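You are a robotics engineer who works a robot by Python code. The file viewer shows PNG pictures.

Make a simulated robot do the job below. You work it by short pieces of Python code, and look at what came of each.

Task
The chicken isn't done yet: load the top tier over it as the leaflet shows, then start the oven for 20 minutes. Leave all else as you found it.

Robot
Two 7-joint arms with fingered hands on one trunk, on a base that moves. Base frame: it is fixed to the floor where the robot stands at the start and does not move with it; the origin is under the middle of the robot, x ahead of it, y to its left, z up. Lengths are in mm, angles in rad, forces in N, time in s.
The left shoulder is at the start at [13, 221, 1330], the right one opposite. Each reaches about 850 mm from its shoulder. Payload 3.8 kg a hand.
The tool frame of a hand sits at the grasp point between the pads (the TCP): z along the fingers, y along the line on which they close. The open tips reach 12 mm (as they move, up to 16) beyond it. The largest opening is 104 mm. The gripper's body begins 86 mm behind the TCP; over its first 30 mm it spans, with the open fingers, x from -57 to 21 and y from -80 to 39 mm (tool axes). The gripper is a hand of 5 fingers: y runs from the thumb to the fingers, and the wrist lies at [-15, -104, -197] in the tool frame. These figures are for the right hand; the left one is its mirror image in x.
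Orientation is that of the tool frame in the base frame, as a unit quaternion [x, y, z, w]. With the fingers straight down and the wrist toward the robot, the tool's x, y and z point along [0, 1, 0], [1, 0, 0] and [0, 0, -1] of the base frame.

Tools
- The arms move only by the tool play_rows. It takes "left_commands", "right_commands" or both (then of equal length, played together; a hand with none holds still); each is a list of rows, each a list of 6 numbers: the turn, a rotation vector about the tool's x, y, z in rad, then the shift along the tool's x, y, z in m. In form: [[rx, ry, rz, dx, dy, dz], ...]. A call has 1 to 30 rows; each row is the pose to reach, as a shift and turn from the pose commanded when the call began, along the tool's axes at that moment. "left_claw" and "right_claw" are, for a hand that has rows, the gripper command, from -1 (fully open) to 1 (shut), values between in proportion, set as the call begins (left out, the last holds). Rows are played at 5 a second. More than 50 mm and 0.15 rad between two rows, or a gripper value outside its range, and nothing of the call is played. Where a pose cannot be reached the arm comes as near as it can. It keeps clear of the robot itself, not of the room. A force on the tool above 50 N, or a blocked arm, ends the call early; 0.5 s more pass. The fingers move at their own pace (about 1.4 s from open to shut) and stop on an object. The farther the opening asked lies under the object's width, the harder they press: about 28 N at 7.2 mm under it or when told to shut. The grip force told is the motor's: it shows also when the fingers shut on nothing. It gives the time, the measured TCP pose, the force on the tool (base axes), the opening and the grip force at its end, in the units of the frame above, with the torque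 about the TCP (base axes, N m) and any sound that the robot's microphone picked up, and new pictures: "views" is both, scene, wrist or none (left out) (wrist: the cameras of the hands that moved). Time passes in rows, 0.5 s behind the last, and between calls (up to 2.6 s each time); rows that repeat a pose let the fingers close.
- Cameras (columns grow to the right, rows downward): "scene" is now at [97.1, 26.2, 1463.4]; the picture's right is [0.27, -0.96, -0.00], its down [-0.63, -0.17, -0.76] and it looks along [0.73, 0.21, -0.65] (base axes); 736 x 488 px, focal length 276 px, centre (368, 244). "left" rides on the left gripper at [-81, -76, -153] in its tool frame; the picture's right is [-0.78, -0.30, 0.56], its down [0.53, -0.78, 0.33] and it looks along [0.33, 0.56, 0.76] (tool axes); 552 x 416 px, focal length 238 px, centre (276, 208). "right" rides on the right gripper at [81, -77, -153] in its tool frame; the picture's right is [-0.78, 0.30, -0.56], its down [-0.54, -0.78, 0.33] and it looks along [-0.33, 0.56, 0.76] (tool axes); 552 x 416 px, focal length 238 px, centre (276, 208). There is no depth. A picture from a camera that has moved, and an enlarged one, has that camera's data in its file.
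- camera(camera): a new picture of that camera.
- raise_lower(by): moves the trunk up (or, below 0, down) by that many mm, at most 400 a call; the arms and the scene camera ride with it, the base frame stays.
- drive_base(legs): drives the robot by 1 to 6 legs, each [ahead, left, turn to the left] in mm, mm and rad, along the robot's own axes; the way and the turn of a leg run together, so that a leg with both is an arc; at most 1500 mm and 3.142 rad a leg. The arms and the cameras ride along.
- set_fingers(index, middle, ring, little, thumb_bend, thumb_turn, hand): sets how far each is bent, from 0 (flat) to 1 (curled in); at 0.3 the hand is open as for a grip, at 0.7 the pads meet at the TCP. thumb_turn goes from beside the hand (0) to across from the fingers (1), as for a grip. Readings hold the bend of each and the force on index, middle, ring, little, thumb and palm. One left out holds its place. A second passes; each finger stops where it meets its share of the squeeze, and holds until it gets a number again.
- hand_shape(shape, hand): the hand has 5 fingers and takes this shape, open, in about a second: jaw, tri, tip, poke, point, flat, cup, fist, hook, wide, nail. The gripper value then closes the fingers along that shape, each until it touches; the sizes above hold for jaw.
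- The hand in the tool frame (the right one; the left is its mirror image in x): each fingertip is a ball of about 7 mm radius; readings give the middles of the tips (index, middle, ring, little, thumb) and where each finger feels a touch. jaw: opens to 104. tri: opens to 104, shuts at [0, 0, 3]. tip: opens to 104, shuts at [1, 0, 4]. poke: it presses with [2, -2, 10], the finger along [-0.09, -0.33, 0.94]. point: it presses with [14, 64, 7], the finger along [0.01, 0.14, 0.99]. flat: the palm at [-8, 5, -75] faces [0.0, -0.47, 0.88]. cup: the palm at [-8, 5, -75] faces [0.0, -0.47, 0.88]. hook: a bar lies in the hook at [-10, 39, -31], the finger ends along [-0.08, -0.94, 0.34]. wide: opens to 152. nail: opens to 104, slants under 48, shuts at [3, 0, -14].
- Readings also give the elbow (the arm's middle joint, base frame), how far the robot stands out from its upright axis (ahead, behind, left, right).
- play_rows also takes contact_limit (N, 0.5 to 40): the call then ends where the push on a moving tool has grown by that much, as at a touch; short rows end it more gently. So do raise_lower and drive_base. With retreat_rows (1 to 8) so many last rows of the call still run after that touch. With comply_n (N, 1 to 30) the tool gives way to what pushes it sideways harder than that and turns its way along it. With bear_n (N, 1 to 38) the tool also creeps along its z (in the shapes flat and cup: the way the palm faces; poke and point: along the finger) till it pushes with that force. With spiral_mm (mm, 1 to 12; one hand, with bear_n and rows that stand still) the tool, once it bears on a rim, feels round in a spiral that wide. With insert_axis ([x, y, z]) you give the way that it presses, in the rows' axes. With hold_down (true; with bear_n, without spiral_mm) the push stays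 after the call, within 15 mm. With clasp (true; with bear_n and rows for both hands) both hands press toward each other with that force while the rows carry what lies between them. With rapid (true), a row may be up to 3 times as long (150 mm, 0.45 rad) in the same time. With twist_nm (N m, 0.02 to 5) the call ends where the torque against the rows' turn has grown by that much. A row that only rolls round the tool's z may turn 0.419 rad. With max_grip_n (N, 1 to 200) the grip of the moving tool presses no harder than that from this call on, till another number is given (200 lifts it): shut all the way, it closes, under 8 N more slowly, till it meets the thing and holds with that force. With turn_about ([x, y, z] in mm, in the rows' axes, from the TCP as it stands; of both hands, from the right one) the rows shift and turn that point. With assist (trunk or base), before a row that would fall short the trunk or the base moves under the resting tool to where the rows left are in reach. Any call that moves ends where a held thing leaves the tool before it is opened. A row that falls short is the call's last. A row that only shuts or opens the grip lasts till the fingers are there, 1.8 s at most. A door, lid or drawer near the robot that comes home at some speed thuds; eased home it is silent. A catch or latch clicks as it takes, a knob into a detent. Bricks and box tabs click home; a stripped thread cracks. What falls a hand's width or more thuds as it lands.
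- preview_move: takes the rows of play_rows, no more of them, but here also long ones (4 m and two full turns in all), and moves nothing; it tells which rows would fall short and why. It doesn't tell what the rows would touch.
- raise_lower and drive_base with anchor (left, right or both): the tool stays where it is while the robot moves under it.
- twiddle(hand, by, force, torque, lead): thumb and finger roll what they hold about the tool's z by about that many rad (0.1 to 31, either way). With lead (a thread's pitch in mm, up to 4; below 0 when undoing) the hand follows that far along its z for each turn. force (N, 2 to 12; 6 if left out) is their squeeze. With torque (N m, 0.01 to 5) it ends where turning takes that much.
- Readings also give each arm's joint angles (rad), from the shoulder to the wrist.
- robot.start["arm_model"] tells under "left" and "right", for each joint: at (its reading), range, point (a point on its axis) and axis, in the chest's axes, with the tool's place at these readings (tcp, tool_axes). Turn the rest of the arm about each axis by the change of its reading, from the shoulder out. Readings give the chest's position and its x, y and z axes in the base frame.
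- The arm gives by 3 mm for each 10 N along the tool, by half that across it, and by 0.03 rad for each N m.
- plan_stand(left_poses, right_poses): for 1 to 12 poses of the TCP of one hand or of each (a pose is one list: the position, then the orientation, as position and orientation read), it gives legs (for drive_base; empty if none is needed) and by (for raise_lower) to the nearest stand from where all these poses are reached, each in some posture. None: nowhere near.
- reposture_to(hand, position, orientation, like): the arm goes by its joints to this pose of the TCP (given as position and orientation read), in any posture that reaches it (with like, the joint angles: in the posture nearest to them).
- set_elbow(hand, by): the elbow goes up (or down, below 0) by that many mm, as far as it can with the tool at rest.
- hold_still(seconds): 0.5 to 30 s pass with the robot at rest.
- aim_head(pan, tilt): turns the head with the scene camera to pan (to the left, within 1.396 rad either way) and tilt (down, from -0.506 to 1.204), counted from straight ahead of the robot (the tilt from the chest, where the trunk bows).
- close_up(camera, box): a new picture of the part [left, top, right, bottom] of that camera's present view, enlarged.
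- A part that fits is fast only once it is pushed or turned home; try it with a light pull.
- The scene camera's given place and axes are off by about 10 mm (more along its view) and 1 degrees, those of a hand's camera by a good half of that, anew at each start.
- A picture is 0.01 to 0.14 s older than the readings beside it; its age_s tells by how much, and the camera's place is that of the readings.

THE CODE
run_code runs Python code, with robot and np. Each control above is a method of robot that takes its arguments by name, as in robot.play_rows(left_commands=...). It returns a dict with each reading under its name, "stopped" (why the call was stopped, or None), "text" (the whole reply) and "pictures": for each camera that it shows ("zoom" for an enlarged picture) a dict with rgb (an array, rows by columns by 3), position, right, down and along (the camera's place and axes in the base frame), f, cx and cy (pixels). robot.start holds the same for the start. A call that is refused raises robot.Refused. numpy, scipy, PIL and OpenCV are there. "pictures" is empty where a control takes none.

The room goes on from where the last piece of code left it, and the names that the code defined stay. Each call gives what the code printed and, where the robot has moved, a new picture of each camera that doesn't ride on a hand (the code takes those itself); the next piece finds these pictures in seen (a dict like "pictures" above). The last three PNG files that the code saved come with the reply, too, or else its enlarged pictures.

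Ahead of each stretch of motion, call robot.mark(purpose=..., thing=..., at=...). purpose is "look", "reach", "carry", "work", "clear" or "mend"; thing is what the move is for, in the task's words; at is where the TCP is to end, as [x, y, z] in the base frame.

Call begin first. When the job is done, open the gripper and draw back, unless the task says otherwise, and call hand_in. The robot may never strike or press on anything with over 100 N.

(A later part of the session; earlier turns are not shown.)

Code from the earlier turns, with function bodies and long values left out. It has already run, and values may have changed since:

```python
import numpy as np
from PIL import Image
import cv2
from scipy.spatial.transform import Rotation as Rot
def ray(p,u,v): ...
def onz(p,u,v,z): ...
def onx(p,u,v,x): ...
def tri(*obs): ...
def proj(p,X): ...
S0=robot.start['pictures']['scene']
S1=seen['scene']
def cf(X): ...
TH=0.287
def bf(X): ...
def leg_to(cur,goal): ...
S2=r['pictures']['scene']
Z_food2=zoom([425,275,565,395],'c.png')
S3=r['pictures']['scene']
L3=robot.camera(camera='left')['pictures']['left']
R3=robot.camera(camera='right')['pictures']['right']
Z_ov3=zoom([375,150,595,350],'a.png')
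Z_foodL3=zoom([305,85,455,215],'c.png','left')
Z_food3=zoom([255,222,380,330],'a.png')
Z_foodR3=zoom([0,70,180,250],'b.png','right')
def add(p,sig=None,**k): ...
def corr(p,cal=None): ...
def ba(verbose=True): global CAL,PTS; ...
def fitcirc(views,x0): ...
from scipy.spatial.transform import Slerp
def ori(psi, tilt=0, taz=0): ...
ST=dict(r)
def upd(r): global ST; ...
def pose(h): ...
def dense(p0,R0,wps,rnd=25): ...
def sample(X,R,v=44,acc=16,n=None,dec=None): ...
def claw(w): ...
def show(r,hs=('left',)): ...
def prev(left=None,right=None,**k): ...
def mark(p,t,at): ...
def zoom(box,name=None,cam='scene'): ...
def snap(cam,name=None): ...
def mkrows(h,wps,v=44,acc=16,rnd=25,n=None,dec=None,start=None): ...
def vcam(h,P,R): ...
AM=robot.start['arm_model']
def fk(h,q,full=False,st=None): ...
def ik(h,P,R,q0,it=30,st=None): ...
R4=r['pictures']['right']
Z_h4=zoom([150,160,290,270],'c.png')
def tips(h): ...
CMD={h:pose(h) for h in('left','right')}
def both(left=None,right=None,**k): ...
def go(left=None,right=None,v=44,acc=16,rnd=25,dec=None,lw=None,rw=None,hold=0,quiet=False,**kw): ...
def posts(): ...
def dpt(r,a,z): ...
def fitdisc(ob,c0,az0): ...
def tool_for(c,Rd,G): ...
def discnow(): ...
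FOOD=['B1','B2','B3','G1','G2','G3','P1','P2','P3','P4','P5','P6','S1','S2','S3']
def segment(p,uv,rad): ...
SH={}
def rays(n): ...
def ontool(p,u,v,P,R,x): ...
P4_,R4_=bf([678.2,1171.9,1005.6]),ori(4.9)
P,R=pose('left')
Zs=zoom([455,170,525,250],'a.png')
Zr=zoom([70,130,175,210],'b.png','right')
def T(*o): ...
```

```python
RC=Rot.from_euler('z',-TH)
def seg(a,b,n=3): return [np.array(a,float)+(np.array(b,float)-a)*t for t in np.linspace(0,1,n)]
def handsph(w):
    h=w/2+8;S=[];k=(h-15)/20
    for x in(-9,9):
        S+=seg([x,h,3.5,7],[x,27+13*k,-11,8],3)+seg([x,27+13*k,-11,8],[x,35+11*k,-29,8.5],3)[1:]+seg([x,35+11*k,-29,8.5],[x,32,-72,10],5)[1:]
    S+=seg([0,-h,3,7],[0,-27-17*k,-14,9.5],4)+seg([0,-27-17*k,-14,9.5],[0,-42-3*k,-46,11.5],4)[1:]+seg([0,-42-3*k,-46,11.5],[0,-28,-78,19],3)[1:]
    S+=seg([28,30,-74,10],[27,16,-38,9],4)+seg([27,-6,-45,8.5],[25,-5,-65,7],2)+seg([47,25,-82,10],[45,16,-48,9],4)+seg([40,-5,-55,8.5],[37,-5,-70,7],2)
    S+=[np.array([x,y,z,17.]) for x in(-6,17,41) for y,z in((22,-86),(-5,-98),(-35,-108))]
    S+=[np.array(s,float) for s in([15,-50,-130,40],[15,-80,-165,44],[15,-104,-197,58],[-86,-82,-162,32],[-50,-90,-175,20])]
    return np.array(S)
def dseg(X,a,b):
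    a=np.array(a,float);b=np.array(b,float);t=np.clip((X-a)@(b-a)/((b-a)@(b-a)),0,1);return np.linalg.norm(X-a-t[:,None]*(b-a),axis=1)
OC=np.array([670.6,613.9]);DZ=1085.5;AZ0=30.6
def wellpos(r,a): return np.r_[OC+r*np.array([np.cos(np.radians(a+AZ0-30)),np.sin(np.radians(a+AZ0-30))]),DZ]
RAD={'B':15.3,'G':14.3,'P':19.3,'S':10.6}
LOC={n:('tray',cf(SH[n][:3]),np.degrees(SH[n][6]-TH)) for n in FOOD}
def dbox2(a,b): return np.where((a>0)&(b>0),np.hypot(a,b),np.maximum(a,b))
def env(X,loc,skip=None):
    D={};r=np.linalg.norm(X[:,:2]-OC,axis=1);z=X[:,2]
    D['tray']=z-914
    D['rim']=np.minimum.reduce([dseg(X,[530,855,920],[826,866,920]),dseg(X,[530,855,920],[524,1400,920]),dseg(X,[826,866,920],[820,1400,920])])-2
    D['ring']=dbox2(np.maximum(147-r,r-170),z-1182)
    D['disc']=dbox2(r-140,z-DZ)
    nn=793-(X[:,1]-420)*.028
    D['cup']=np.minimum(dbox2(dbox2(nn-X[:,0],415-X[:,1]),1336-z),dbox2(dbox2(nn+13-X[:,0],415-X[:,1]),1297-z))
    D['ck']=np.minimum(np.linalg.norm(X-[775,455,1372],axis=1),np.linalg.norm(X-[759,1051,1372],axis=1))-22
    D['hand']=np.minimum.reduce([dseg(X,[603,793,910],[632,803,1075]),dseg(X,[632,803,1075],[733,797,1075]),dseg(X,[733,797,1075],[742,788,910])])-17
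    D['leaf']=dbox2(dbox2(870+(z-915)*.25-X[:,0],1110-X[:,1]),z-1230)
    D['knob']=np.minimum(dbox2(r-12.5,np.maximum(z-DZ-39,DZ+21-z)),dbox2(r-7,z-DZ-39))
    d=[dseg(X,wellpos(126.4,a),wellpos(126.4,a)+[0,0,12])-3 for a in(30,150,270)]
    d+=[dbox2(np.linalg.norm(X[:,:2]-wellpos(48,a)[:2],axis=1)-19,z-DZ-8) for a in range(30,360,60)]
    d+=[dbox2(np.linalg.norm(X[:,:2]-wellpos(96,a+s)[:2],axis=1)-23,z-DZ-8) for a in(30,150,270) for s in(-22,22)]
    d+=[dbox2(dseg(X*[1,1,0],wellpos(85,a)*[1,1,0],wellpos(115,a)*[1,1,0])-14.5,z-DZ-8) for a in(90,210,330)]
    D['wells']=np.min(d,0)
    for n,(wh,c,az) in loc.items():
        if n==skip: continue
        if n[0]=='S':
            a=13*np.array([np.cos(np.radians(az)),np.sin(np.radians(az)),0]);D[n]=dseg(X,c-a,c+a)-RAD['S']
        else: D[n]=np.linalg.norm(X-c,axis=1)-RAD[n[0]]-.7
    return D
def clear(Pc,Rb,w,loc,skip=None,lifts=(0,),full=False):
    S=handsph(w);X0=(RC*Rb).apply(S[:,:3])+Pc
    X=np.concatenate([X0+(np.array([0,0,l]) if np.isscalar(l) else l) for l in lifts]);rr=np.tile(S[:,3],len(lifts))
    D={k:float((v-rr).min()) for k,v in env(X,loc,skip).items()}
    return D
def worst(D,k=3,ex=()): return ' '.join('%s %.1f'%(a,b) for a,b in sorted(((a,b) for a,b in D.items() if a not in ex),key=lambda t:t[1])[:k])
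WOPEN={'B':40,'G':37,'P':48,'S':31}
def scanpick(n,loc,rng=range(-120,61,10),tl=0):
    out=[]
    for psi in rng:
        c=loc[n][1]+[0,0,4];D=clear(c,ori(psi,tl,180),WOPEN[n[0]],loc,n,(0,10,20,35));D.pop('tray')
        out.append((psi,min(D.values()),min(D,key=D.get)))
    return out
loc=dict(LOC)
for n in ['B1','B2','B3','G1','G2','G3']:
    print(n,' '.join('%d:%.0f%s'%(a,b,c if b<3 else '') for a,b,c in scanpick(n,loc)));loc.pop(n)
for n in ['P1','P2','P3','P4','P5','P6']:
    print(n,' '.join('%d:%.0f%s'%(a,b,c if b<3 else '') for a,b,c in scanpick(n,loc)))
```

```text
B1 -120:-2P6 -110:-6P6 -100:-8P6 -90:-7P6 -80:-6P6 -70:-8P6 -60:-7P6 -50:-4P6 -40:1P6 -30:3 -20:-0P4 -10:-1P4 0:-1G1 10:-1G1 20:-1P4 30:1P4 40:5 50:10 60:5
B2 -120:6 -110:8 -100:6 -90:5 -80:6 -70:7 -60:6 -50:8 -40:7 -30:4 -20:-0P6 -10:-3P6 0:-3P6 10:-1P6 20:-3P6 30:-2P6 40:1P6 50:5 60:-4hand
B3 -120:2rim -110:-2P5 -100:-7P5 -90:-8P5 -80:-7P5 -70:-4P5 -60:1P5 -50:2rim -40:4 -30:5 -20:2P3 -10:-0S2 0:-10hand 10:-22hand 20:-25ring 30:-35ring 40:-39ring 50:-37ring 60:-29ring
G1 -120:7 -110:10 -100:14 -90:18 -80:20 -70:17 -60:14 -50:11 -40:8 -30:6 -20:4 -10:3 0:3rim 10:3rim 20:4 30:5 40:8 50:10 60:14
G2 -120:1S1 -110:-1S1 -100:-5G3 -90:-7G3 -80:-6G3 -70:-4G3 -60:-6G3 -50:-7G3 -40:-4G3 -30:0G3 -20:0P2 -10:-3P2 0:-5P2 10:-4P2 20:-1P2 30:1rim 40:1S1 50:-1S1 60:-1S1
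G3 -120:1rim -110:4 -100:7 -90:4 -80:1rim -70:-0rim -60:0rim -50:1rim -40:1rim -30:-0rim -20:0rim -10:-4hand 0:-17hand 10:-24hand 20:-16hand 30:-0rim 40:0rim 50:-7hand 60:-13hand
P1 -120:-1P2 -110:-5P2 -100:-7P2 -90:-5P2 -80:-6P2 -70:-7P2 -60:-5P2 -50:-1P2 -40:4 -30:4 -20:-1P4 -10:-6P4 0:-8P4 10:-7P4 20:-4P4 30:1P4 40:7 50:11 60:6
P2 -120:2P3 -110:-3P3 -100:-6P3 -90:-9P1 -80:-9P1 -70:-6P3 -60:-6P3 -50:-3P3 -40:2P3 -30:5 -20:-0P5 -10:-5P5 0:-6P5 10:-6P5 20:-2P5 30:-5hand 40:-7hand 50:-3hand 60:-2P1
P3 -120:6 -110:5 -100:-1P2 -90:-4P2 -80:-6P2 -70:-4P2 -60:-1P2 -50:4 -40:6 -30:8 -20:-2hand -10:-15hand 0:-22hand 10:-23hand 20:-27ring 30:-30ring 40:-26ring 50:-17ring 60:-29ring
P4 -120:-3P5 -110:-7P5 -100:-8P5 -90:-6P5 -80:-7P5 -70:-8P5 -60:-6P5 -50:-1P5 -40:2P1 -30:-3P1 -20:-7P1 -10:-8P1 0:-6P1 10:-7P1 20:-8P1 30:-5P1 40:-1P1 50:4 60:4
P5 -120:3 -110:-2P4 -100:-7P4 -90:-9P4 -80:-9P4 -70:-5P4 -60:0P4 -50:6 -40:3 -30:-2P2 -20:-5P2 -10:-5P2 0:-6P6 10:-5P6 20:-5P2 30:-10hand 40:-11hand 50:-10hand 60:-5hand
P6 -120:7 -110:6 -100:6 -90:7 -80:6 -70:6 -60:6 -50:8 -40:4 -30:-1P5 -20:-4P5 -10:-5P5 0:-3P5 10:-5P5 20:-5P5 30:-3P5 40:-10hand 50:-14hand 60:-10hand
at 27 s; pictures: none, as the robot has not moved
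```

```python
def oriT(psi,ty=0,tx=0):
    # ty: body leans toward the tool's +x side (little finger), tx: body leans toward the thumb side
    t=np.hypot(ty,tx)
    if t==0: return ori(psi)
    return ori(psi,t,psi+np.degrees(np.arctan2(ty,-tx)))
WREL={'B':35,'G':32,'P':43,'S':27}
ZPL={'B':17.5,'G':17.5,'P':21,'S':15.5}   # height of the tips' middles over the disc at the release
def scanplace(kind,r,a,loc,psis=range(-110,51,10),tys=(-25,-20,-15,-10,0,10,15,20,25),txs=(0,10),top=6):
    out=[]
    for psi in psis:
        for ty in tys:
            for tx in txs:
                R=oriT(psi,ty,tx);c=wellpos(r,a)+[0,0,ZPL[kind]]-(RC*R).apply([0,0,3.5])
                back=-(RC*R).apply([0,0,1])
                D=clear(c,R,WREL[kind],loc,None,[back*l for l in(0,12,25,50)])
                near=min(v for k,v in D.items() if k in FOOD+['knob','wells','disc']);far=min(D[k] for k in('ring','cup','ck','hand'))
                sc=min(near,3)+0.6*min(far,14)-0.04*np.hypot(ty,1.5*tx)-0.012*abs(psi+35)
                out.append((round(sc,1),psi,ty,tx,worst(D,3,('disc',))))
    out.sort(key=lambda t:-t[0]);return out[:top]
loc={}
for k,(kind,r_,a) in enumerate([('B',48,30),('B',48,150),('B',48,270)]):
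    print(kind,a);[print('   ',o) for o in scanplace(kind,r_,a,loc,tys=(-15,0,15),top=3)]
for n,a in(('B1',30),('B2',150),('B3',270)): loc[n]=('oven',wellpos(48,a)+[0,0,14.5],0)
for a in(90,210,330):
    print('G',a);[print('   ',o) for o in scanplace('G',48,a,loc,tys=(-20,-10,0,10,20),top=4)]
for n,a in(('G1',90),('G2',210),('G3',330)): loc[n]=('oven',wellpos(48,a)+[0,0,14],0)
locI=dict(loc)
for a,b in((8,52),(52,8),(128,172),(172,128),(248,292),(292,248)):
    l=dict(loc);l['P1']=('oven',wellpos(96,b)+[0,0,18.5],0)
    print('P',a);[print('   ',o) for o in scanplace('P',96,a,l,top=3)]
for i,a in enumerate((8,52,128,172,248,292)): loc['P%d'%(i+1)]=('oven',wellpos(96,a)+[0,0,18.5],0)
for a,ps in((90,(0,)),(210,(-60,)),(330,(60,-120))):
    print('S',a);[print('   ',o) for o in scanplace('S',100,a,loc,psis=ps,top=4)]
```

```text
B 30
    (np.float64(11.3), -40, 0, 0, 'wells 3.9 knob 26.8 ring 36.5')
    (np.float64(11.3), -30, 0, 0, 'wells 3.5 knob 21.6 ring 36.2')
    (np.float64(11.2), -50, 0, 0, 'wells 3.9 knob 31.0 ring 37.5')
B 150
    (np.float64(10.8), -80, 0, 0, 'wells 2.9 knob 7.8 ring 43.7')
    (np.float64(10.7), -90, 0, 0, 'wells 3.8 knob 11.4 ring 47.7')
    (np.float64(10.6), 20, 0, 0, 'wells 2.9 knob 7.1 ring 34.5')
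B 270
    (np.float64(11.3), -40, 0, 0, 'wells 3.9 knob 14.7 ring 53.3')
    (np.float64(11.3), -30, 0, 0, 'wells 3.5 knob 20.6 ring 54.8')
    (np.float64(11.2), -50, 0, 0, 'wells 4.7 knob 8.5 ring 51.2')
G 90
    (np.float64(10.1), 10, 10, 0, 'B1 2.7 B2 2.8 wells 3.3')
    (np.float64(9.6), 10, 0, 0, 'B2 1.7 B1 1.8 wells 4.2')
    (np.float64(9.3), 50, -10, 0, 'B2 2.4 wells 3.3 knob 5.0')
    (np.float64(8.7), 50, 0, 0, 'B2 1.3 wells 2.6 knob 9.3')
G 210
    (np.float64(9.9), -70, -10, 0, 'B2 2.4 B3 3.0 wells 3.3')
    (np.float64(9.3), -70, -20, 0, 'wells 2.1 B2 3.0 B3 3.7')
    (np.float64(9.3), -70, 0, 0, 'B2 1.3 B3 2.3 wells 4.2')
    (np.float64(9.2), -110, 0, 0, 'B2 1.7 wells 2.5 knob 8.6')
G 330
    (np.float64(10.6), -60, 0, 0, 'wells 2.5 knob 3.3 B1 5.2')
    (np.float64(10.5), 0, 0, 0, 'wells 2.5 knob 2.6 B3 5.7')
    (np.float64(10.2), 10, 10, 0, 'B3 2.8 wells 3.3 knob 4.3')
    (np.float64(9.9), -70, -10, 0, 'B1 2.4 wells 3.3 knob 5.0')
P 8
    (np.float64(10.5), -40, -15, 10, 'wells 3.4 B1 3.4 P1 10.4')
    (np.float64(10.2), -70, -20, 0, 'wells 5.6 P1 7.9 ring 14.2')
    (np.float64(10.2), -50, -25, 0, 'wells 4.9 B1 9.8 P1 11.8')
P 52
    (np.float64(10.6), -70, -10, 0, 'B1 4.8 wells 6.8 P1 11.5')
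    (np.float64(10.6), -50, -15, 0, 'wells 6.2 P1 9.3 ring 14.1')
    (np.float64(10.5), -60, -15, 0, 'wells 6.2 B1 8.8 P1 12.4')
P 128
    (np.float64(10.5), 10, -10, 0, 'wells 6.8 G1 13.7 ring 14.1')
    (np.float64(10.4), 0, -15, 0, 'wells 6.2 G1 10.0 ring 14.3')
    (np.float64(10.3), 10, -15, 0, 'wells 6.2 G1 12.4 ring 19.3')
P 172
    (np.float64(10.9), -80, 0, 0, 'wells 8.0 ring 18.4 G2 19.6')
    (np.float64(10.7), -90, 0, 0, 'wells 8.0 P1 17.3 G2 24.0')
    (np.float64(10.6), -100, 0, 0, 'wells 8.0 P1 12.7 ring 23.4')
P 248
    (np.float64(11.3), -40, 0, 0, 'wells 8.0 ring 14.3 P1 17.1')
    (np.float64(11.3), -30, 0, 0, 'wells 8.0 P1 13.2 ring 19.8')
    (np.float64(11.2), -20, 0, 0, 'wells 8.0 P1 10.9 B3 20.8')
P 292
    (np.float64(10.9), 10, 0, 0, 'wells 8.0 P1 9.7 ring 17.5')
    (np.float64(10.7), 20, 0, 0, 'wells 8.0 P1 12.7 ring 23.4')
    (np.float64(10.6), 0, 10, 0, 'wells 6.8 P1 8.8 ring 16.8')
S 90
    (np.float64(7.7), 0, -25, 0, 'P2 0.7 wells 0.8 P3 4.5')
    (np.float64(7.4), 0, -20, 0, 'wells 1.2 P2 1.9 P3 5.6')
    (np.float64(6.1), 0, -20, 10, 'P3 -0.1 wells 1.0 P2 6.6')
    (np.float64(4.8), 0, -15, 0, 'wells 1.6 P2 3.1 P3 6.6')
S 210
    (np.float64(11.1), -60, 0, 0, 'wells 3.2 P5 5.9 P4 9.1')
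    (np.float64(9.9), -60, 10, 0, 'wells 2.2 P5 4.3 P4 7.3')
    (np.float64(9.3), -60, 15, 0, 'wells 1.8 P5 3.0 P4 6.3')
    (np.float64(8.7), -60, 20, 0, 'wells 1.4 P5 1.8 P4 5.4')
S 330
    (np.float64(7.8), 60, 20, 0, 'wells 1.4 P1 1.8 P6 5.4')
    (np.float64(7.5), 60, 10, 10, 'wells 1.0 P6 2.5 P1 8.4')
    (np.float64(7.4), 60, 15, 10, 'wells 1.0 P6 1.0 P1 7.4')
    (np.float64(6.8), 60, 25, 0, 'P1 0.6 wells 1.0 P6 4.4')
at 27 s; pictures: none, as the robot has not moved
```

```python
def inter(Ra,Rb,t): return Slerp([0,1],Rot.concatenate([Ra,Rb]))([t])[0]
def arch(Pt,Rt,Po,Ro):
    # waypoints (counter axes) from the tray pose to the oven pose
    back=-(RC*Ro).apply([0,0,1])
    top=Po+back*(1228-Po[2])/back[2];top[0]=min(top[0],690)
    mid=Po+back*60
    w=[(Pt,Rt),(Pt+[0,0,70],Rt),(np.array([min(Pt[0],665),max(Pt[1],930)-10,1130]),inter(Rt,Ro,.25)),
       (np.array([min((Pt[0]+top[0])/2,660),845,1238]),inter(Rt,Ro,.6)),(top+[0,0,6],Ro),(mid,Ro),(Po,Ro)]
    return w
def B(w): return [(bf(p),R) for p,R in w]
def pathcheck(wps,w,loc,skip=None,held=0,h='left',start=None,q0=None,rnd=20):
    p0,R0=start or CMD[h];X,R=dense(p0,R0,wps,rnd);idx=np.linspace(0,len(X)-1,70).astype(int)
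    S=handsph(w)
    if held: S=np.r_[S,[[0,0,4,held]]]
    q=np.array(q0 if q0 is not None else ST[h+'_joint angles']);pts=[];rr=[];qs=[];em=0
    for i in idx:
        pts.append(RC.apply(R[i].apply(S[:,:3])+X[i]));rr.append(S[:,3])
        q,e=ik(h,X[i],R[i],q);qs.append(q);em=max(em,e);J=fk(h,q,True)[2]
        pts.append(RC.apply(np.array(seg(J[3],J[5],6))));rr.append([65,55,45,42,42,50])
    D={k:float((v-np.concatenate(rr)).min()) for k,v in env(np.concatenate(pts),loc,skip).items()}
    for k in('tray','disc'): D.pop(k)
    qs=np.array(qs);lim=np.array(AM[h]['range']);mg=np.minimum(qs-lim[:,0],lim[:,1]-qs).min(0)
    far={k:D[k] for k in('ring','cup','ck','hand','leaf')}
    print('   near:',worst(D,3,tuple(far)),'| far:',worst(far,3),'| ik %.1f'%em,'margin j%d %.2f'%(mg.argmin()+1,mg.min()));return q,D
def pickpose(n,psi,ty=0,tx=0,dz=0.5):
    R=oriT(psi,ty,tx);return LOC[n][1]+[0,0,dz]-(RC*R).apply([0,0,3.5]),R
def placepose(n,r,a,psi,ty=0,tx=0):
    R=oriT(psi,ty,tx);return wellpos(r,a)+[0,0,ZPL[n[0]]]-(RC*R).apply([0,0,3.5]),R
PLAN=[('B2',(-55,),(48,150,-85)),('B3',(-35,),(48,270,-35)),('B1',(-30,),(48,30,-35)),
      ('G1',(0,),(48,90,10,10)),('G3',(-100,),(48,210,-70,-10)),('G2',(-40,),(48,330,-60)),
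      ('P3',(-45,),(96,8,-55,-22)),('P6',(-60,),(96,172,-80)),('P5',(-50,),(96,52,-55,-15)),('P2',(-35,),(96,248,-30)),('P4',(-40,),(96,128,10,-15)),('P1',(-35,),(96,292,15))]
def dry(plan,loc=None):
    loc=dict(loc or LOC);cur=(cf(CMD['left'][0]),CMD['left'][1]);q=None
    for n,pk,pl in plan:
        Pt,Rt=pickpose(n,*pk);Po,Ro=placepose(n,*pl);print(n)
        q,_=pathcheck(B(arch(Pt,Rt,*cur)[::-1][1:]),WOPEN[n[0]],loc,n,start=(bf(cur[0]),cur[1]),q0=q)
        q,_=pathcheck(B(arch(Pt,Rt,Po,Ro)[1:]),2*RAD[n[0]]-6,loc,n,held=RAD[n[0]]-2,start=(bf(Pt),Rt),q0=q)
        loc[n]=('oven',wellpos(*pl[:2])+[0,0,RAD[n[0]]-.7],pl[1]);cur=(Po,Ro)
dry(PLAN)
```

```text
B2
   near: S3 6.9 knob 7.6 rim 11.9 | far: ring 43.9 cup 70.2 hand 79.7 | ik 0.2 margin j6 0.56
   near: wells -4.3 knob 10.3 S3 11.4 | far: ring 36.9 hand 84.4 cup 91.3 | ik 0.2 margin j6 0.49
B3
   near: wells 2.6 rim 4.8 B2 5.2 | far: ring 43.8 hand 44.4 cup 65.6 | ik 0.2 margin j6 0.52
   near: wells -4.3 rim 8.6 P3 9.6 | far: ring 37.5 hand 44.7 cup 60.7 | ik 0.2 margin j2 0.53
B1
   near: wells 2.8 P4 3.1 B3 5.2 | far: ring 44.4 cup 62.2 ck 108.9 | ik 0.2 margin j2 0.53
   near: wells -4.3 P4 6.0 P6 6.5 | far: ring 36.3 cup 40.8 hand 118.4 | ik 0.2 margin j6 0.61
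G1
   near: rim 2.7 wells 3.2 B1 3.7 | far: ring 36.3 cup 40.8 hand 119.3 | ik 0.2 margin j4 0.43
   near: wells -3.3 B1 5.0 B2 5.3 | far: ring 22.6 hand 83.2 cup 86.7 | ik 0.2 margin j6 0.37
G3
   near: B2 1.2 B1 1.5 G2 2.0 | far: cup -4.8 ck 21.9 ring 22.6 | ik 128.5 margin j4 0.32
   near: wells -3.3 G2 4.6 B2 4.9 | far: cup -12.6 ck 11.0 ring 37.4 | ik 128.7 margin j4 0.21
G2
   near: B2 0.8 rim 1.7 B3 1.9 | far: ring 37.4 cup 58.4 ck 68.7 | ik 33.8 margin j4 0.02
   near: wells -3.3 knob 4.3 rim 5.6 | far: cup 37.4 ring 38.4 ck 66.9 | ik 1335.2 margin j1 0.00
P3
   near: B1 2.3 knob 2.4 wells 2.5 | far: cup 37.6 ring 39.9 hand 43.2 | ik 1350.7 margin j1 0.00
   near: wells -4.8 rim 8.0 P2 9.5 | far: ring 14.7 cup 37.2 hand 44.1 | ik 1361.4 margin j1 0.00
P6
   near: P3 5.1 S2 6.5 wells 6.9 | far: ring 14.7 cup 37.1 hand 71.8 | ik 1369.9 margin j1 0.00
   near: wells -4.8 S2 11.9 P5 14.5 | far: ring 18.9 hand 75.5 ck 94.0 | ik 1368.9 margin j1 0.00
P5
   near: P6 5.1 P4 6.1 P2 8.7 | far: ring 18.2 ck 66.3 hand 79.6 | ik 1305.8 margin j1 0.00
   near: wells -4.8 P4 7.7 P2 9.4 | far: ring 15.7 cup 49.1 hand 68.9 | ik 787.0 margin j1 0.00
P2
   near: P5 5.1 wells 7.7 P3 9.1 | far: ring 15.7 cup 49.1 hand 63.8 | ik 840.8 margin j1 0.00
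   near: wells -4.8 P1 14.8 P4 17.9 | far: ring 21.2 cup 65.5 hand 78.3 | ik 915.6 margin j1 0.00
P4
   near: P1 1.8 P2 5.1 wells 9.2 | far: ring 19.1 cup 68.0 ck 92.1 | ik 915.6 margin j1 0.00
   near: wells -4.8 P1 3.6 G1 14.3 | far: ring 19.3 hand 82.6 cup 86.3 | ik 956.7 margin j1 0.00
P1
   near: P4 5.1 wells 7.7 G1 11.8 | far: ring 19.2 cup 76.3 hand 80.9 | ik 956.7 margin j1 0.00
   near: wells -4.8 P2 14.4 S1 17.5 | far: ring 21.7 cup 62.3 ck 75.9 | ik 1060.0 margin j1 0.00
at 27 s; pictures: none, as the robot has not moved
```

```python
def PQ(p,R): return [float(v) for v in bf(p)]+[float(v) for v in R.as_quat()]
ps=[PQ(*pickpose('G3',-100)),PQ(*pickpose('G2',-40)),PQ(*pickpose('S1',46)),PQ(*pickpose('P3',-45)),PQ(*pickpose('S3',-73)),PQ(*placepose('S',100,330,60,20)),PQ(*placepose('P',96,8,-55,-22)),PQ(*placepose('G',48,330,-60)),PQ(*placepose('P',96,292,15))]
print(robot.plan_stand(left_poses=ps)['text'])
print(robot.plan_stand(left_poses=ps[1:])['text'])
print('estop',T((L3,548,338),(R3,31,392)))
for z in(150,300): print([cf(onz(corr(R3),u,v,z)) for u,v in((60,340),(120,352),(160,388))],[cf(onz(corr(L3),u,v,z)) for u,v in((485,320),(520,285))])
print('washer handle',T((S3,475,455),(R3,198,331),(L3,447,233)))
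```

```text
legs: [[75.0, 0.0, 0.0], [0.0, 0.0, -0.524]]
by: -200.0
legs: [[75.0, 0.0, 0.0], [0.0, 0.0, -0.262]]
by: -100.0
estop (array([188.7, 807.5, 249.5]), [2.2, 2.2])
[array([327.5, 833.3, 150. ]), array([348.2, 619.3, 150. ]), array([273. , 398.1, 150. ])] [array([273.2, 910.3, 150. ]), array([335.6, 746.9, 150. ])]
[array([341.6, 827.5, 300. ]), array([360. , 637.9, 300. ]), array([293.3, 442.1, 300. ])] [array([281.9, 920.6, 300. ]), array([336.7, 777.2, 300. ])]
washer handle (array([ 347.3,  813.6, 1388.6]), [169.8, 118.5, 180.7])
at 27 s; pictures: scene
```

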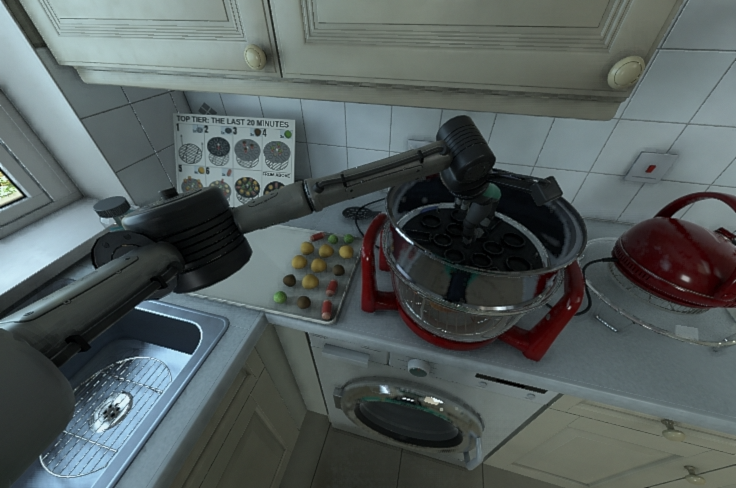

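```python
QN={'left':np.array([1.2,0.7,-1.1,1.4,1.1,-1.1,0.4]),'right':np.array([1.2,0.7,-1.1,1.4,-1.1,1.1,-0.4])}
def ik(h,P,R,q0,it=25,st=None):
    q=np.array(q0,float);lim=np.array(AM[h]['range']);Rm=R.as_matrix()
    for k in range(it):
        p,r,pts,ax=fk(h,q,True,st);e=np.r_[(P-p)/1000,0.3*Rot.from_matrix(Rm@r.T).as_rotvec()]
        if np.linalg.norm(e)<5e-4 and k>1: break
        J=np.r_[np.cross(ax,(p-pts)/1000).T,0.3*ax.T];Jp=J.T@np.linalg.inv(J@J.T+2e-4*np.eye(6))
        g=0.1*(QN[h]-q)+np.maximum(0,lim[:,0]+.3-q)-np.maximum(0,q-lim[:,1]+.3)
        dq=Jp@e+((np.eye(7)-Jp@J)@g if k<2 else 0);dq*=min(1,0.3/np.abs(dq).max());q=np.clip(q+dq,lim[:,0],lim[:,1])
    return q,np.linalg.norm(e)*1000
def stand(dn,dt=0,dz=0,dh=0):
    s=dict(ST);b=np.r_[ST['robot x, y, heading'][:2],0];Rz=Rot.from_euler('z',dh)
    s['chest position']=(b+Rz.apply(np.array(ST['chest position'])-b)+bf([dn,dt,dz])).tolist();s['chest axes']=Rz.apply(np.array(ST['chest axes'])).tolist();return s
tests=dict(G3=pickpose('G3',-100),G3b=pickpose('G3',-40),G2=pickpose('G2',-40),S1=pickpose('S1',46),P3=pickpose('P3',-45),S3=pickpose('S3',-73),S2=pickpose('S2',-88),G1=pickpose('G1',0),
  s330=placepose('S',100,330,60,20),s330b=placepose('S',100,330,-120,-20),s90=placepose('S',100,90,0,-20),g330=placepose('G',48,330,-60),p8=placepose('P',96,8,-55,-22),p292=placepose('P',96,292,15),p172=placepose('P',96,172,-80),
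  apex=(np.array([650,845,1238]),ori(0)),apex2=(np.array([650,845,1238]),ori(-50)),apex3=(np.array([650,845,1238]),ori(50)),top=(np.array([580,670,1234]),ori(10)))
lim=np.array(AM['left']['range'])
for dn in(0,70,110):
    s=stand(dn);o=[]
    for k,(p,R) in tests.items():
        q=QN['left']
        for _ in range(8): q,e=ik('left',bf(p),R,q,st=s)
        mg=np.minimum(q-lim[:,0],lim[:,1]-q);o.append('%s:%s j%d %.2f'%(k,'X%.0f'%e if e>2 else '',mg.argmin()+1,mg.min()))
    print(dn,' | '.join(o))
```

```text
0 G3:X121 j4 0.30 | G3b:X32 j4 0.42 | G2:X30 j4 0.00 | S1:X4 j4 0.16 | P3: j4 0.71 | S3: j4 0.94 | S2: j6 0.71 | G1: j4 0.62 | s330:X109 j2 0.00 | s330b:X48 j4 0.01 | s90: j6 0.36 | g330: j2 0.48 | p8: j2 0.54 | p292: j2 0.06 | p172: j6 0.78 | apex: j6 0.45 | apex2: j6 0.61 | apex3: j6 0.12 | top: j6 0.22
70 G3:X61 j4 0.00 | G3b: j4 0.82 | G2: j4 0.86 | S1: j6 0.81 | P3: j6 1.17 | S3: j4 0.66 | S2: j6 0.85 | G1: j4 0.40 | s330: j2 0.19 | s330b: j2 0.34 | s90: j6 0.24 | g330: j2 0.68 | p8: j2 0.72 | p292: j2 0.25 | p172: j4 0.62 | apex: j6 0.38 | apex2: j6 0.63 | apex3: j6 0.10 | top: j6 0.20
110 G3:X28 j4 0.09 | G3b: j4 1.12 | G2: j4 1.14 | S1: j6 0.74 | P3: j4 1.03 | S3: j4 0.52 | S2: j4 0.86 | G1: j4 0.29 | s330: j6 0.14 | s330b: j2 0.50 | s90: j6 0.20 | g330: j2 0.76 | p8: j2 0.79 | p292: j6 0.27 | p172: j4 0.46 | apex: j4 0.30 | apex2: j4 0.49 | apex3: j6 0.09 | top: j6 0.19
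at 27 s; pictures: none, as the robot has not moved
```

```python
def grip(h,w,**kw):
    r=upd(robot.play_rows(**{h+'_commands':[[0]*6],h+'_claw':claw(w)},**kw))
    for k,p in r['pictures'].items(): p['cam']=k
    print('grip',r['stopped'],'w',r[h+'_grip_width'],'ff',r[h+'_finger forces'],'F',r[h+'_ft_force'],[l for l in r['text'].split('\n') if 'touch' in l or 'sound' in l]);return r
cur=cf(CMD['left'][0]);Rk=CMD['left'][1]
Pt,Rt=pickpose('B2',-55)
w=[(cur+[0,0,70],Rk),(np.array([660,625,1230]),Rk),(np.array([580,800,1235]),ori(-40)),(np.array([500,930,1150]),Rt),(Pt+[-80,0,85],Rt)]
pathcheck(B(w),40,LOC);print(robot.preview_move(**both(left=B(w),rnd=20,acc=12,dec=10))['text'][:200])
mark('clear','top tier tray',bf(cur+[0,0,110]))
r=grip('left',40)
mark('reach','first chestnut',bf(Pt))
r=go(left=B(w),rnd=20,acc=12,dec=10)
r=upd(robot.drive_base(legs=[[80,0,0]]));show(r,('left','right'));print(r['robot x, y, heading'])
CMD={h:pose(h) for h in('left','right')}
L9=snap('left','a.png');R9=snap('right','b.png');S9=r['pictures']['scene'];S9['cam']='scene'
```

```text
near: knob 7.6 wells 12.9 B2 81.0 | far: ring 38.5 cup 77.7 hand 115.9 | ik 0.3 margin j4 0.39
every row is in reach
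left fingertips at the last pose, as now bent (base frame): [[203.0, 1019.0, 1015.0], [216.0, 1032.0, 1014.0], [210.0, 1057.0, 1083.0], [217.0, 1067.0, 1089.0], [186.0, 1044.0, 1
grip None w 40.0 ff [0.0, 0.0, 0.0, 0.0, 0.0, 0.0] F [1.2, 0.7, -0.8] []
left err [-1.  -1.5  1.3] ang 0.008
t 32.8 stopped: None
left cf [ 482.5  936.6 1018.9] psi -54.6 tilt 0.2 F [0.5, -0.8, 0.1] T [0.0, 0.01, 0.02] w 39.2 ff [0.0, 0.0, 0.1, 0.1, 0.0, 0.1] elb [ 152.2 1176.5 1313.4] q [0.597, 1.538, -0.929, 2.094, 1.721, -0.712, -0.578]
t 34.2 stopped: None
left cf [ 559.4  938.3 1019.2] psi -54.6 tilt 0.1 F [-0.4, -0.2, -0.5] T [0.05, -0.03, 0.03] w 39.2 ff [0.1, 0.0, 0.0, 0.1, 0.1, 0.0] elb [ 233.2 1175.7 1312.6] q [0.597, 1.538, -0.929, 2.096, 1.721, -0.712, -0.578]
right cf [ 678.   329.7 1331.1] psi 13.2 tilt 25.1 F [-0.4, 0.0, 0.4] T [-0.02, -0.01, -0.01] w 104.0 ff [0.0, 0.1, 0.1, 0.1, 0.0, 0.1] elb [ 287.6  166.4 1352.7] q [1.744, 1.372, -1.299, 1.607, -1.178, 1.215, -2.986]
[-5.0, 688.6, 0.291]
at 34 s; pictures: scene, a.png, b.png
```

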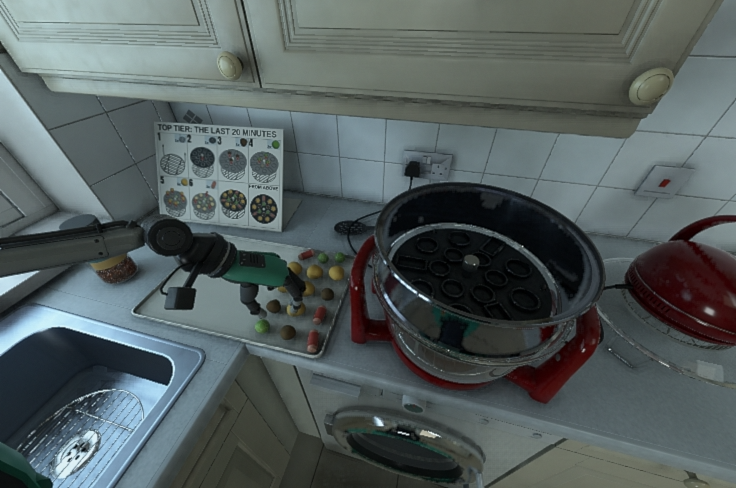

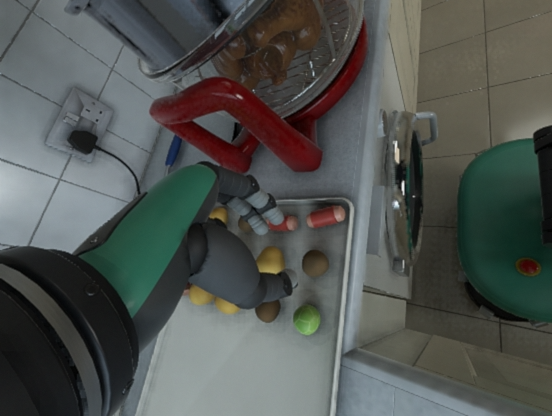

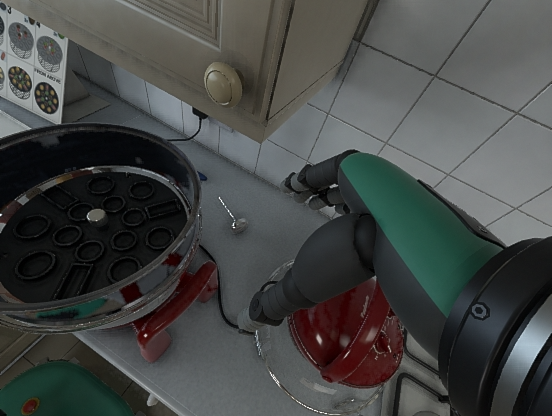

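```python
Z_f9=zoom([235,240,365,365],'a.png');Z_fL9=zoom([235,185,375,345],'b.png','left');Z_d9=zoom([385,215,565,335],'c.png')
for p,ns in((Z_f9,['G1','B2','S3','S2','B3','P2','P3','G2','G3','S1']),(Z_fL9,['G1','B2','S3'])):
    q=corr(p);print([(n,proj(q,SH[n][:3]).round().tolist()) for n in ns])
q=corr(Z_d9);print([proj(q,bf(wellpos(r_,a)+[0,0,z])).round().tolist() for r_,a,z in((0,0,39),(96,292,8),(96,8,8),(96,52,8),(96,248,8),(48,270,8))])
```

```text
[('G1', [224.0, 337.0]), ('B2', [323.0, 361.0]), ('S3', [421.0, 393.0]), ('S2', [447.0, 293.0]), ('B3', [477.0, 212.0]), ('P2', [428.0, 125.0]), ('P3', [513.0, 129.0]), ('G2', [460.0, 72.0]), ('G3', [525.0, 69.0]), ('S1', [395.0, 59.0])]
[('G1', [286.0, 348.0]), ('B2', [307.0, 202.0]), ('S3', [334.0, 80.0])]
[[354.0, 181.0], [543.0, 212.0], [305.0, 92.0], [173.0, 117.0], [570.0, 338.0], [452.0, 253.0]]
at 34 s; pictures: a.png, b.png, c.png
```

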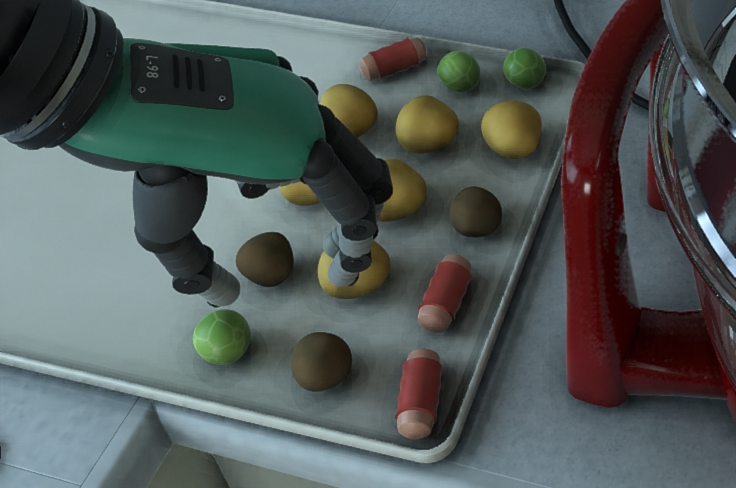

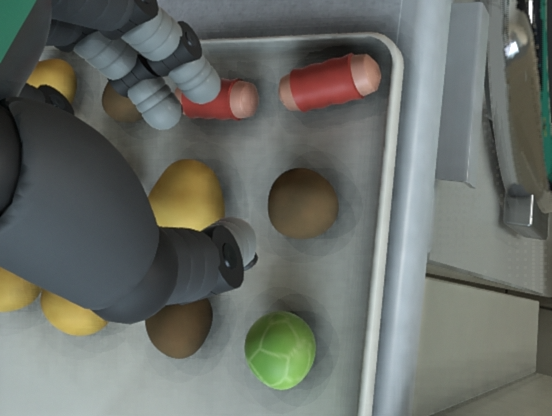

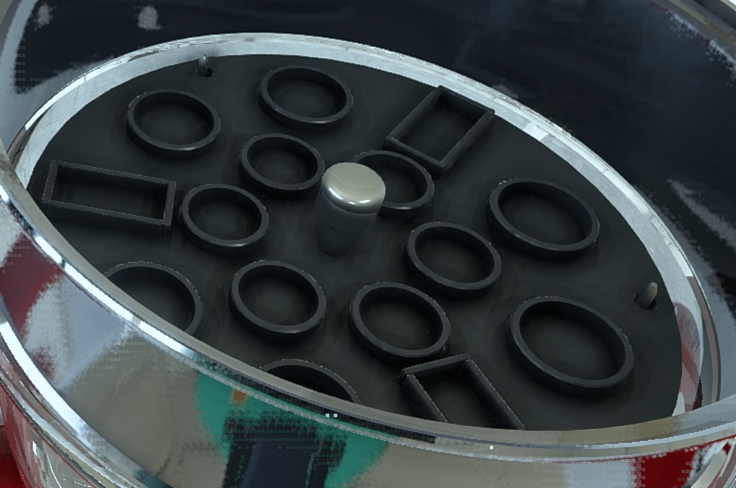

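```python
Z_R9=zoom([0,160,200,310],'c.png','right')
ob9=[(Z_d9,1.2,dict(o1=(544,217),o2=(571,343),o6=(306,96),o5=(173,122),i1=(453,257),i2=(400,320),i3=(278,298),i4=(225,217),i5=(282,163))),
     (R9,0.8,dict(o3=(36,264),o4=(33,227),o2=(124,270),o1=(159,238),i3=(68,235),i2=(90,251),i1=(124,239),i6=(133,217),o6=(142,190),o5=(101,185)))]
for o in([ob9[0]],[ob9[1]],ob9): c9,Rd9=fitdisc(o,bf([*OC,DZ]),TH-1.56)
print(cf(onz(corr(Z_fL9),303,203,928.6)),LOC['B2'][1])
mark('reach','first chestnut',bf(Pt))
r=go(left=B([(Pt+[0,0,40],Rt),(Pt,Rt)]),v=25,acc=12,dec=7,rnd=10)
r=grip('left',0,max_grip_n=8);print(r['left_fingertips'])
zoom([210,170,340,290],'a.png','left');zoom([255,290,335,365],'b.png')
```

```text
disc [ 669.5  613.1 1084. ] az -89.35 normal [1.4 1.1] res [-0.3 -0.7  0.  -0.3  0.   0.3  0.4 -0.5  0.4  0.4  0.1  0.7 -0.1 -0.3 -0.5 -0.3 -0.   0.6]
disc [ 672.   615.4 1080.4] az -89.65 normal [-9.4  5.2] res [ 0.3  0.3  0.1 -0.7 -0.  -0.3  0.4 -0.4 -0.4  0.4 -0.3 -0.3 -0.3  1.4  0.6  0.1 -0.4  0.   0.1  0. ]
disc [ 670.9  612.8 1082.8] az -89.44 normal [-2.4  5.9] res [-0.4 -1.3 -0.7 -1.   0.4  0.1  0.9 -0.3  0.1 -0.  -0.4  0.4 -0.2 -0.4 -0.3 -0.3  0.2  0.5 -0.4  1.3 -0.7 -0.   0.5  0.5  1.1  0.1 -0.7  1.1 -0.3  0.5  0.2
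  2.   1.   0.5 -0.1  0.4  0.1  0.4]
[565.3 939.  928.6] [563.5 938.1 928.6]
left err [ 2.6 -1.  -0.8] ang 0.004
t 35.9 stopped: None
left cf [566.  937.1 931.8] psi -55.1 tilt 0.2 F [-0.1, 0.6, -0.3] T [0.01, 0.02, -0.01] w 39.2 ff [0.0, 0.1, 0.0, 0.0, 0.1, 0.0] elb [ 252.4 1169.2 1269.2] q [0.494, 1.381, -1.005, 1.932, 1.632, -0.604, -0.675]
grip None w 25.1 ff [0.9, 0.0, 0.1, 0.0, 0.9, 0.0] F [0.1, -0.2, 0.5] ['left_touch: [[-5.5, 12.5, 3.4], -, -, -, [-0.9, -17.9, 2.8]]']
[[-8.7, 15.7, 3.8], [9.5, 19.4, 3.5], [25.1, -6.3, -55.4], [35.2, -8.6, -62.1], [0.2, -24.5, 2.6]]
at 37 s; pictures: scene, c.png, a.png, b.png
```

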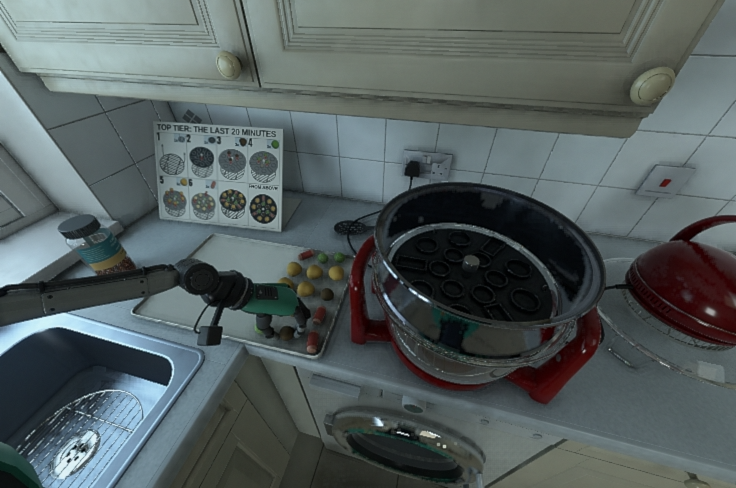

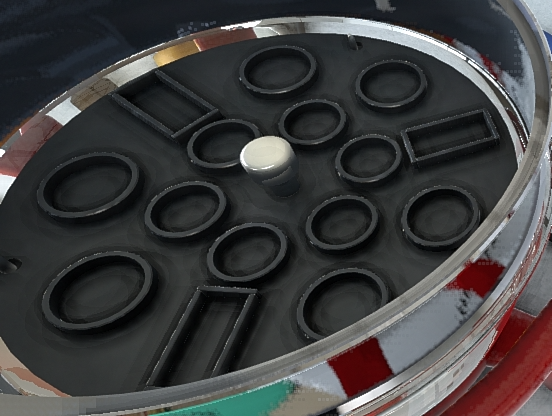

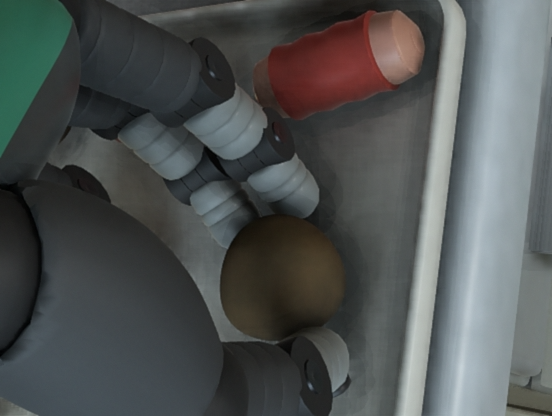

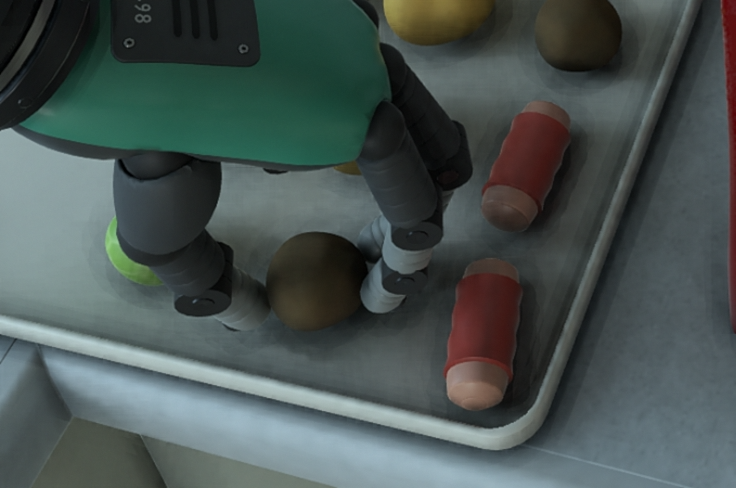

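```python
r=robot.camera(camera='left');print(r.keys());print(r['text'][:800])
print(ST['left_gripper_force'],ST['left_bend'])
zoom([210,170,340,290],'a.png','left')
```

```text
dict_keys(['stopped', 'text', 'taken', 'pictures'])
taken
4.9 [0.62, 0.61, 0.95, 0.96, 0.58, 1.0]
at 37 s; pictures: a.png
```

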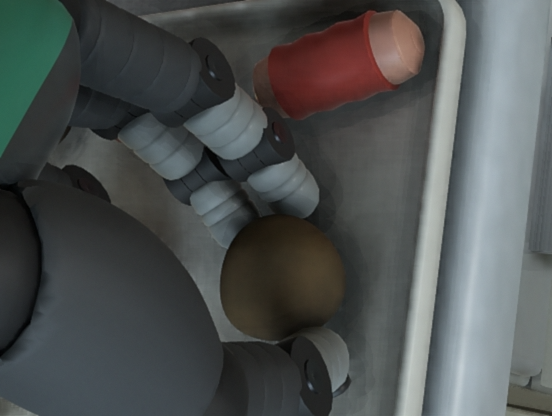

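```python
r=upd(robot.hold_still(seconds=0.5));show(r);print(r['left_gripper_force'],r['left_fingertips'])
```

```text
t 37.5 stopped: None
left cf [566.  937.1 932.1] psi -55.1 tilt 0.2 F [1.1, 0.4, -0.1] T [-0.02, 0.0, 0.0] w 24.6 ff [1.7, 2.3, 0.0, 0.0, 4.1, 0.0] elb [ 252.4 1169.2 1269.2] q [0.494, 1.382, -1.005, 1.934, 1.63, -0.602, -0.674]
  > left_mean force: [-0.23, -0.04, -0.22]
  > left_touch: [[-6.1, 13.4, 2.5], [6.1, 12.2, 2.6], -, -, [-1.0, -17.0, 2.9]]
  > right_mean force: [-0.3, 0.18, 0.29]
5.5 [[-9.8, 16.5, 3.8], [9.7, 17.7, 3.5], [25.3, -6.8, -58.8], [35.9, -8.1, -64.9], [-1.1, -22.5, 2.4]]
at 38 s; pictures: scene
```

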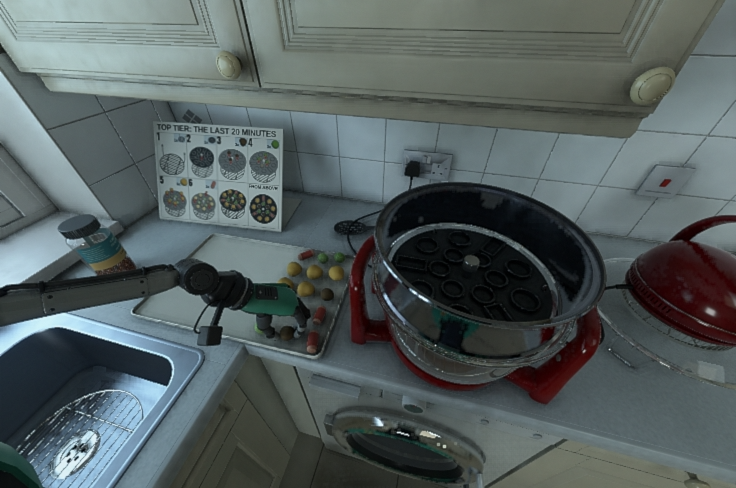

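```python
OC=np.array([670.4,613.3]);DZ=1084.7
PLAN={n:(pk,pl) for n,pk,pl in PLAN}
NAME={'B':'chestnut','G':'sprout','P':'potato','S':'sausage'}
def heldoff():
    t=np.array(ST['left_fingertips'])[[0,1,4]];A=2*(t[1:,:2]-t[0,:2]);b=(t[1:,:2]**2).sum(1)-(t[0,:2]**2).sum()
    return np.linalg.solve(A,b)
def cur(h='left'): return cf(CMD[h][0]),CMD[h][1]
def safe(wps,**k):
    t=robot.preview_move(**both(left=wps,**k))['text']
    if 'every row' not in t: print(t[:400]);return False
    return True
MV=dict(v=44,acc=14,dec=6,rnd=20)
def carry(n,pl,off=(0,0),up=0):
    Po,Ro=placepose(n,*pl);Po=Po-(RC*Ro).apply([off[0],off[1],0])+[0,0,up]
    w=B(arch(*cur(),Po,Ro)[1:])
    _,D=pathcheck(w,2*RAD[n[0]]-6,LOC,n,held=RAD[n[0]]-2)
    assert min(D[k] for k in('ring','cup','ck','hand','leaf'))>6 and safe(w,**MV)
    mark('carry',NAME[n[0]]+' into its well on the top tier',bf(Po))
    return go(left=w,**MV)
def look(n,pl,names=('a.png','b.png','c.png')):
    X=bf(wellpos(*pl[:2])+[0,0,12]);out=[]
    for cam,nm,half in(('left',names[0],65),('right',names[1],28),('scene',names[2],30)):
        if nm is None: continue
        p=snap(cam);u,v=proj(corr(p),X);W,H=p['rgb'].shape[1::-1]
        u=np.clip(u,half*1.35,W-half*1.35);v=np.clip(v,half,H-half)
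        out.append(zoom([u-half*1.35,v-half,u+half*1.35,v+half],nm,cam))
    return out
print(heldoff())
r=carry('B2',PLAN['B2'][1],off=(0,-1.5));look('B2',PLAN['B2'][1]);
```

```text
[ 1.1 -1.5]
   near: wells -4.3 knob 10.5 S3 11.4 | far: ring 36.9 hand 84.4 cup 91.4 | ik 0.4 margin j4 0.39
left err [ 4.1 -2.2 -0.2] ang 0.008
t 42.2 stopped: None
left cf [ 632.8  633.2 1105.5] psi -84.8 tilt 0.4 F [0.1, -0.2, -0.7] T [0.0, -0.02, 0.0] w 24.1 ff [2.1, 3.1, 0.0, 0.1, 4.7, 0.0] elb [ 454.  1002.  1225.1] q [1.124, 0.485, -1.084, 1.67, 1.47, -1.265, -0.457]
  > left_touch: [[-5.8, 11.0, 2.5], [6.0, 13.4, 2.7], -, -, [-0.7, -17.1, 1.9]]
at 42 s; pictures: scene, a.png, b.png, c.png
```

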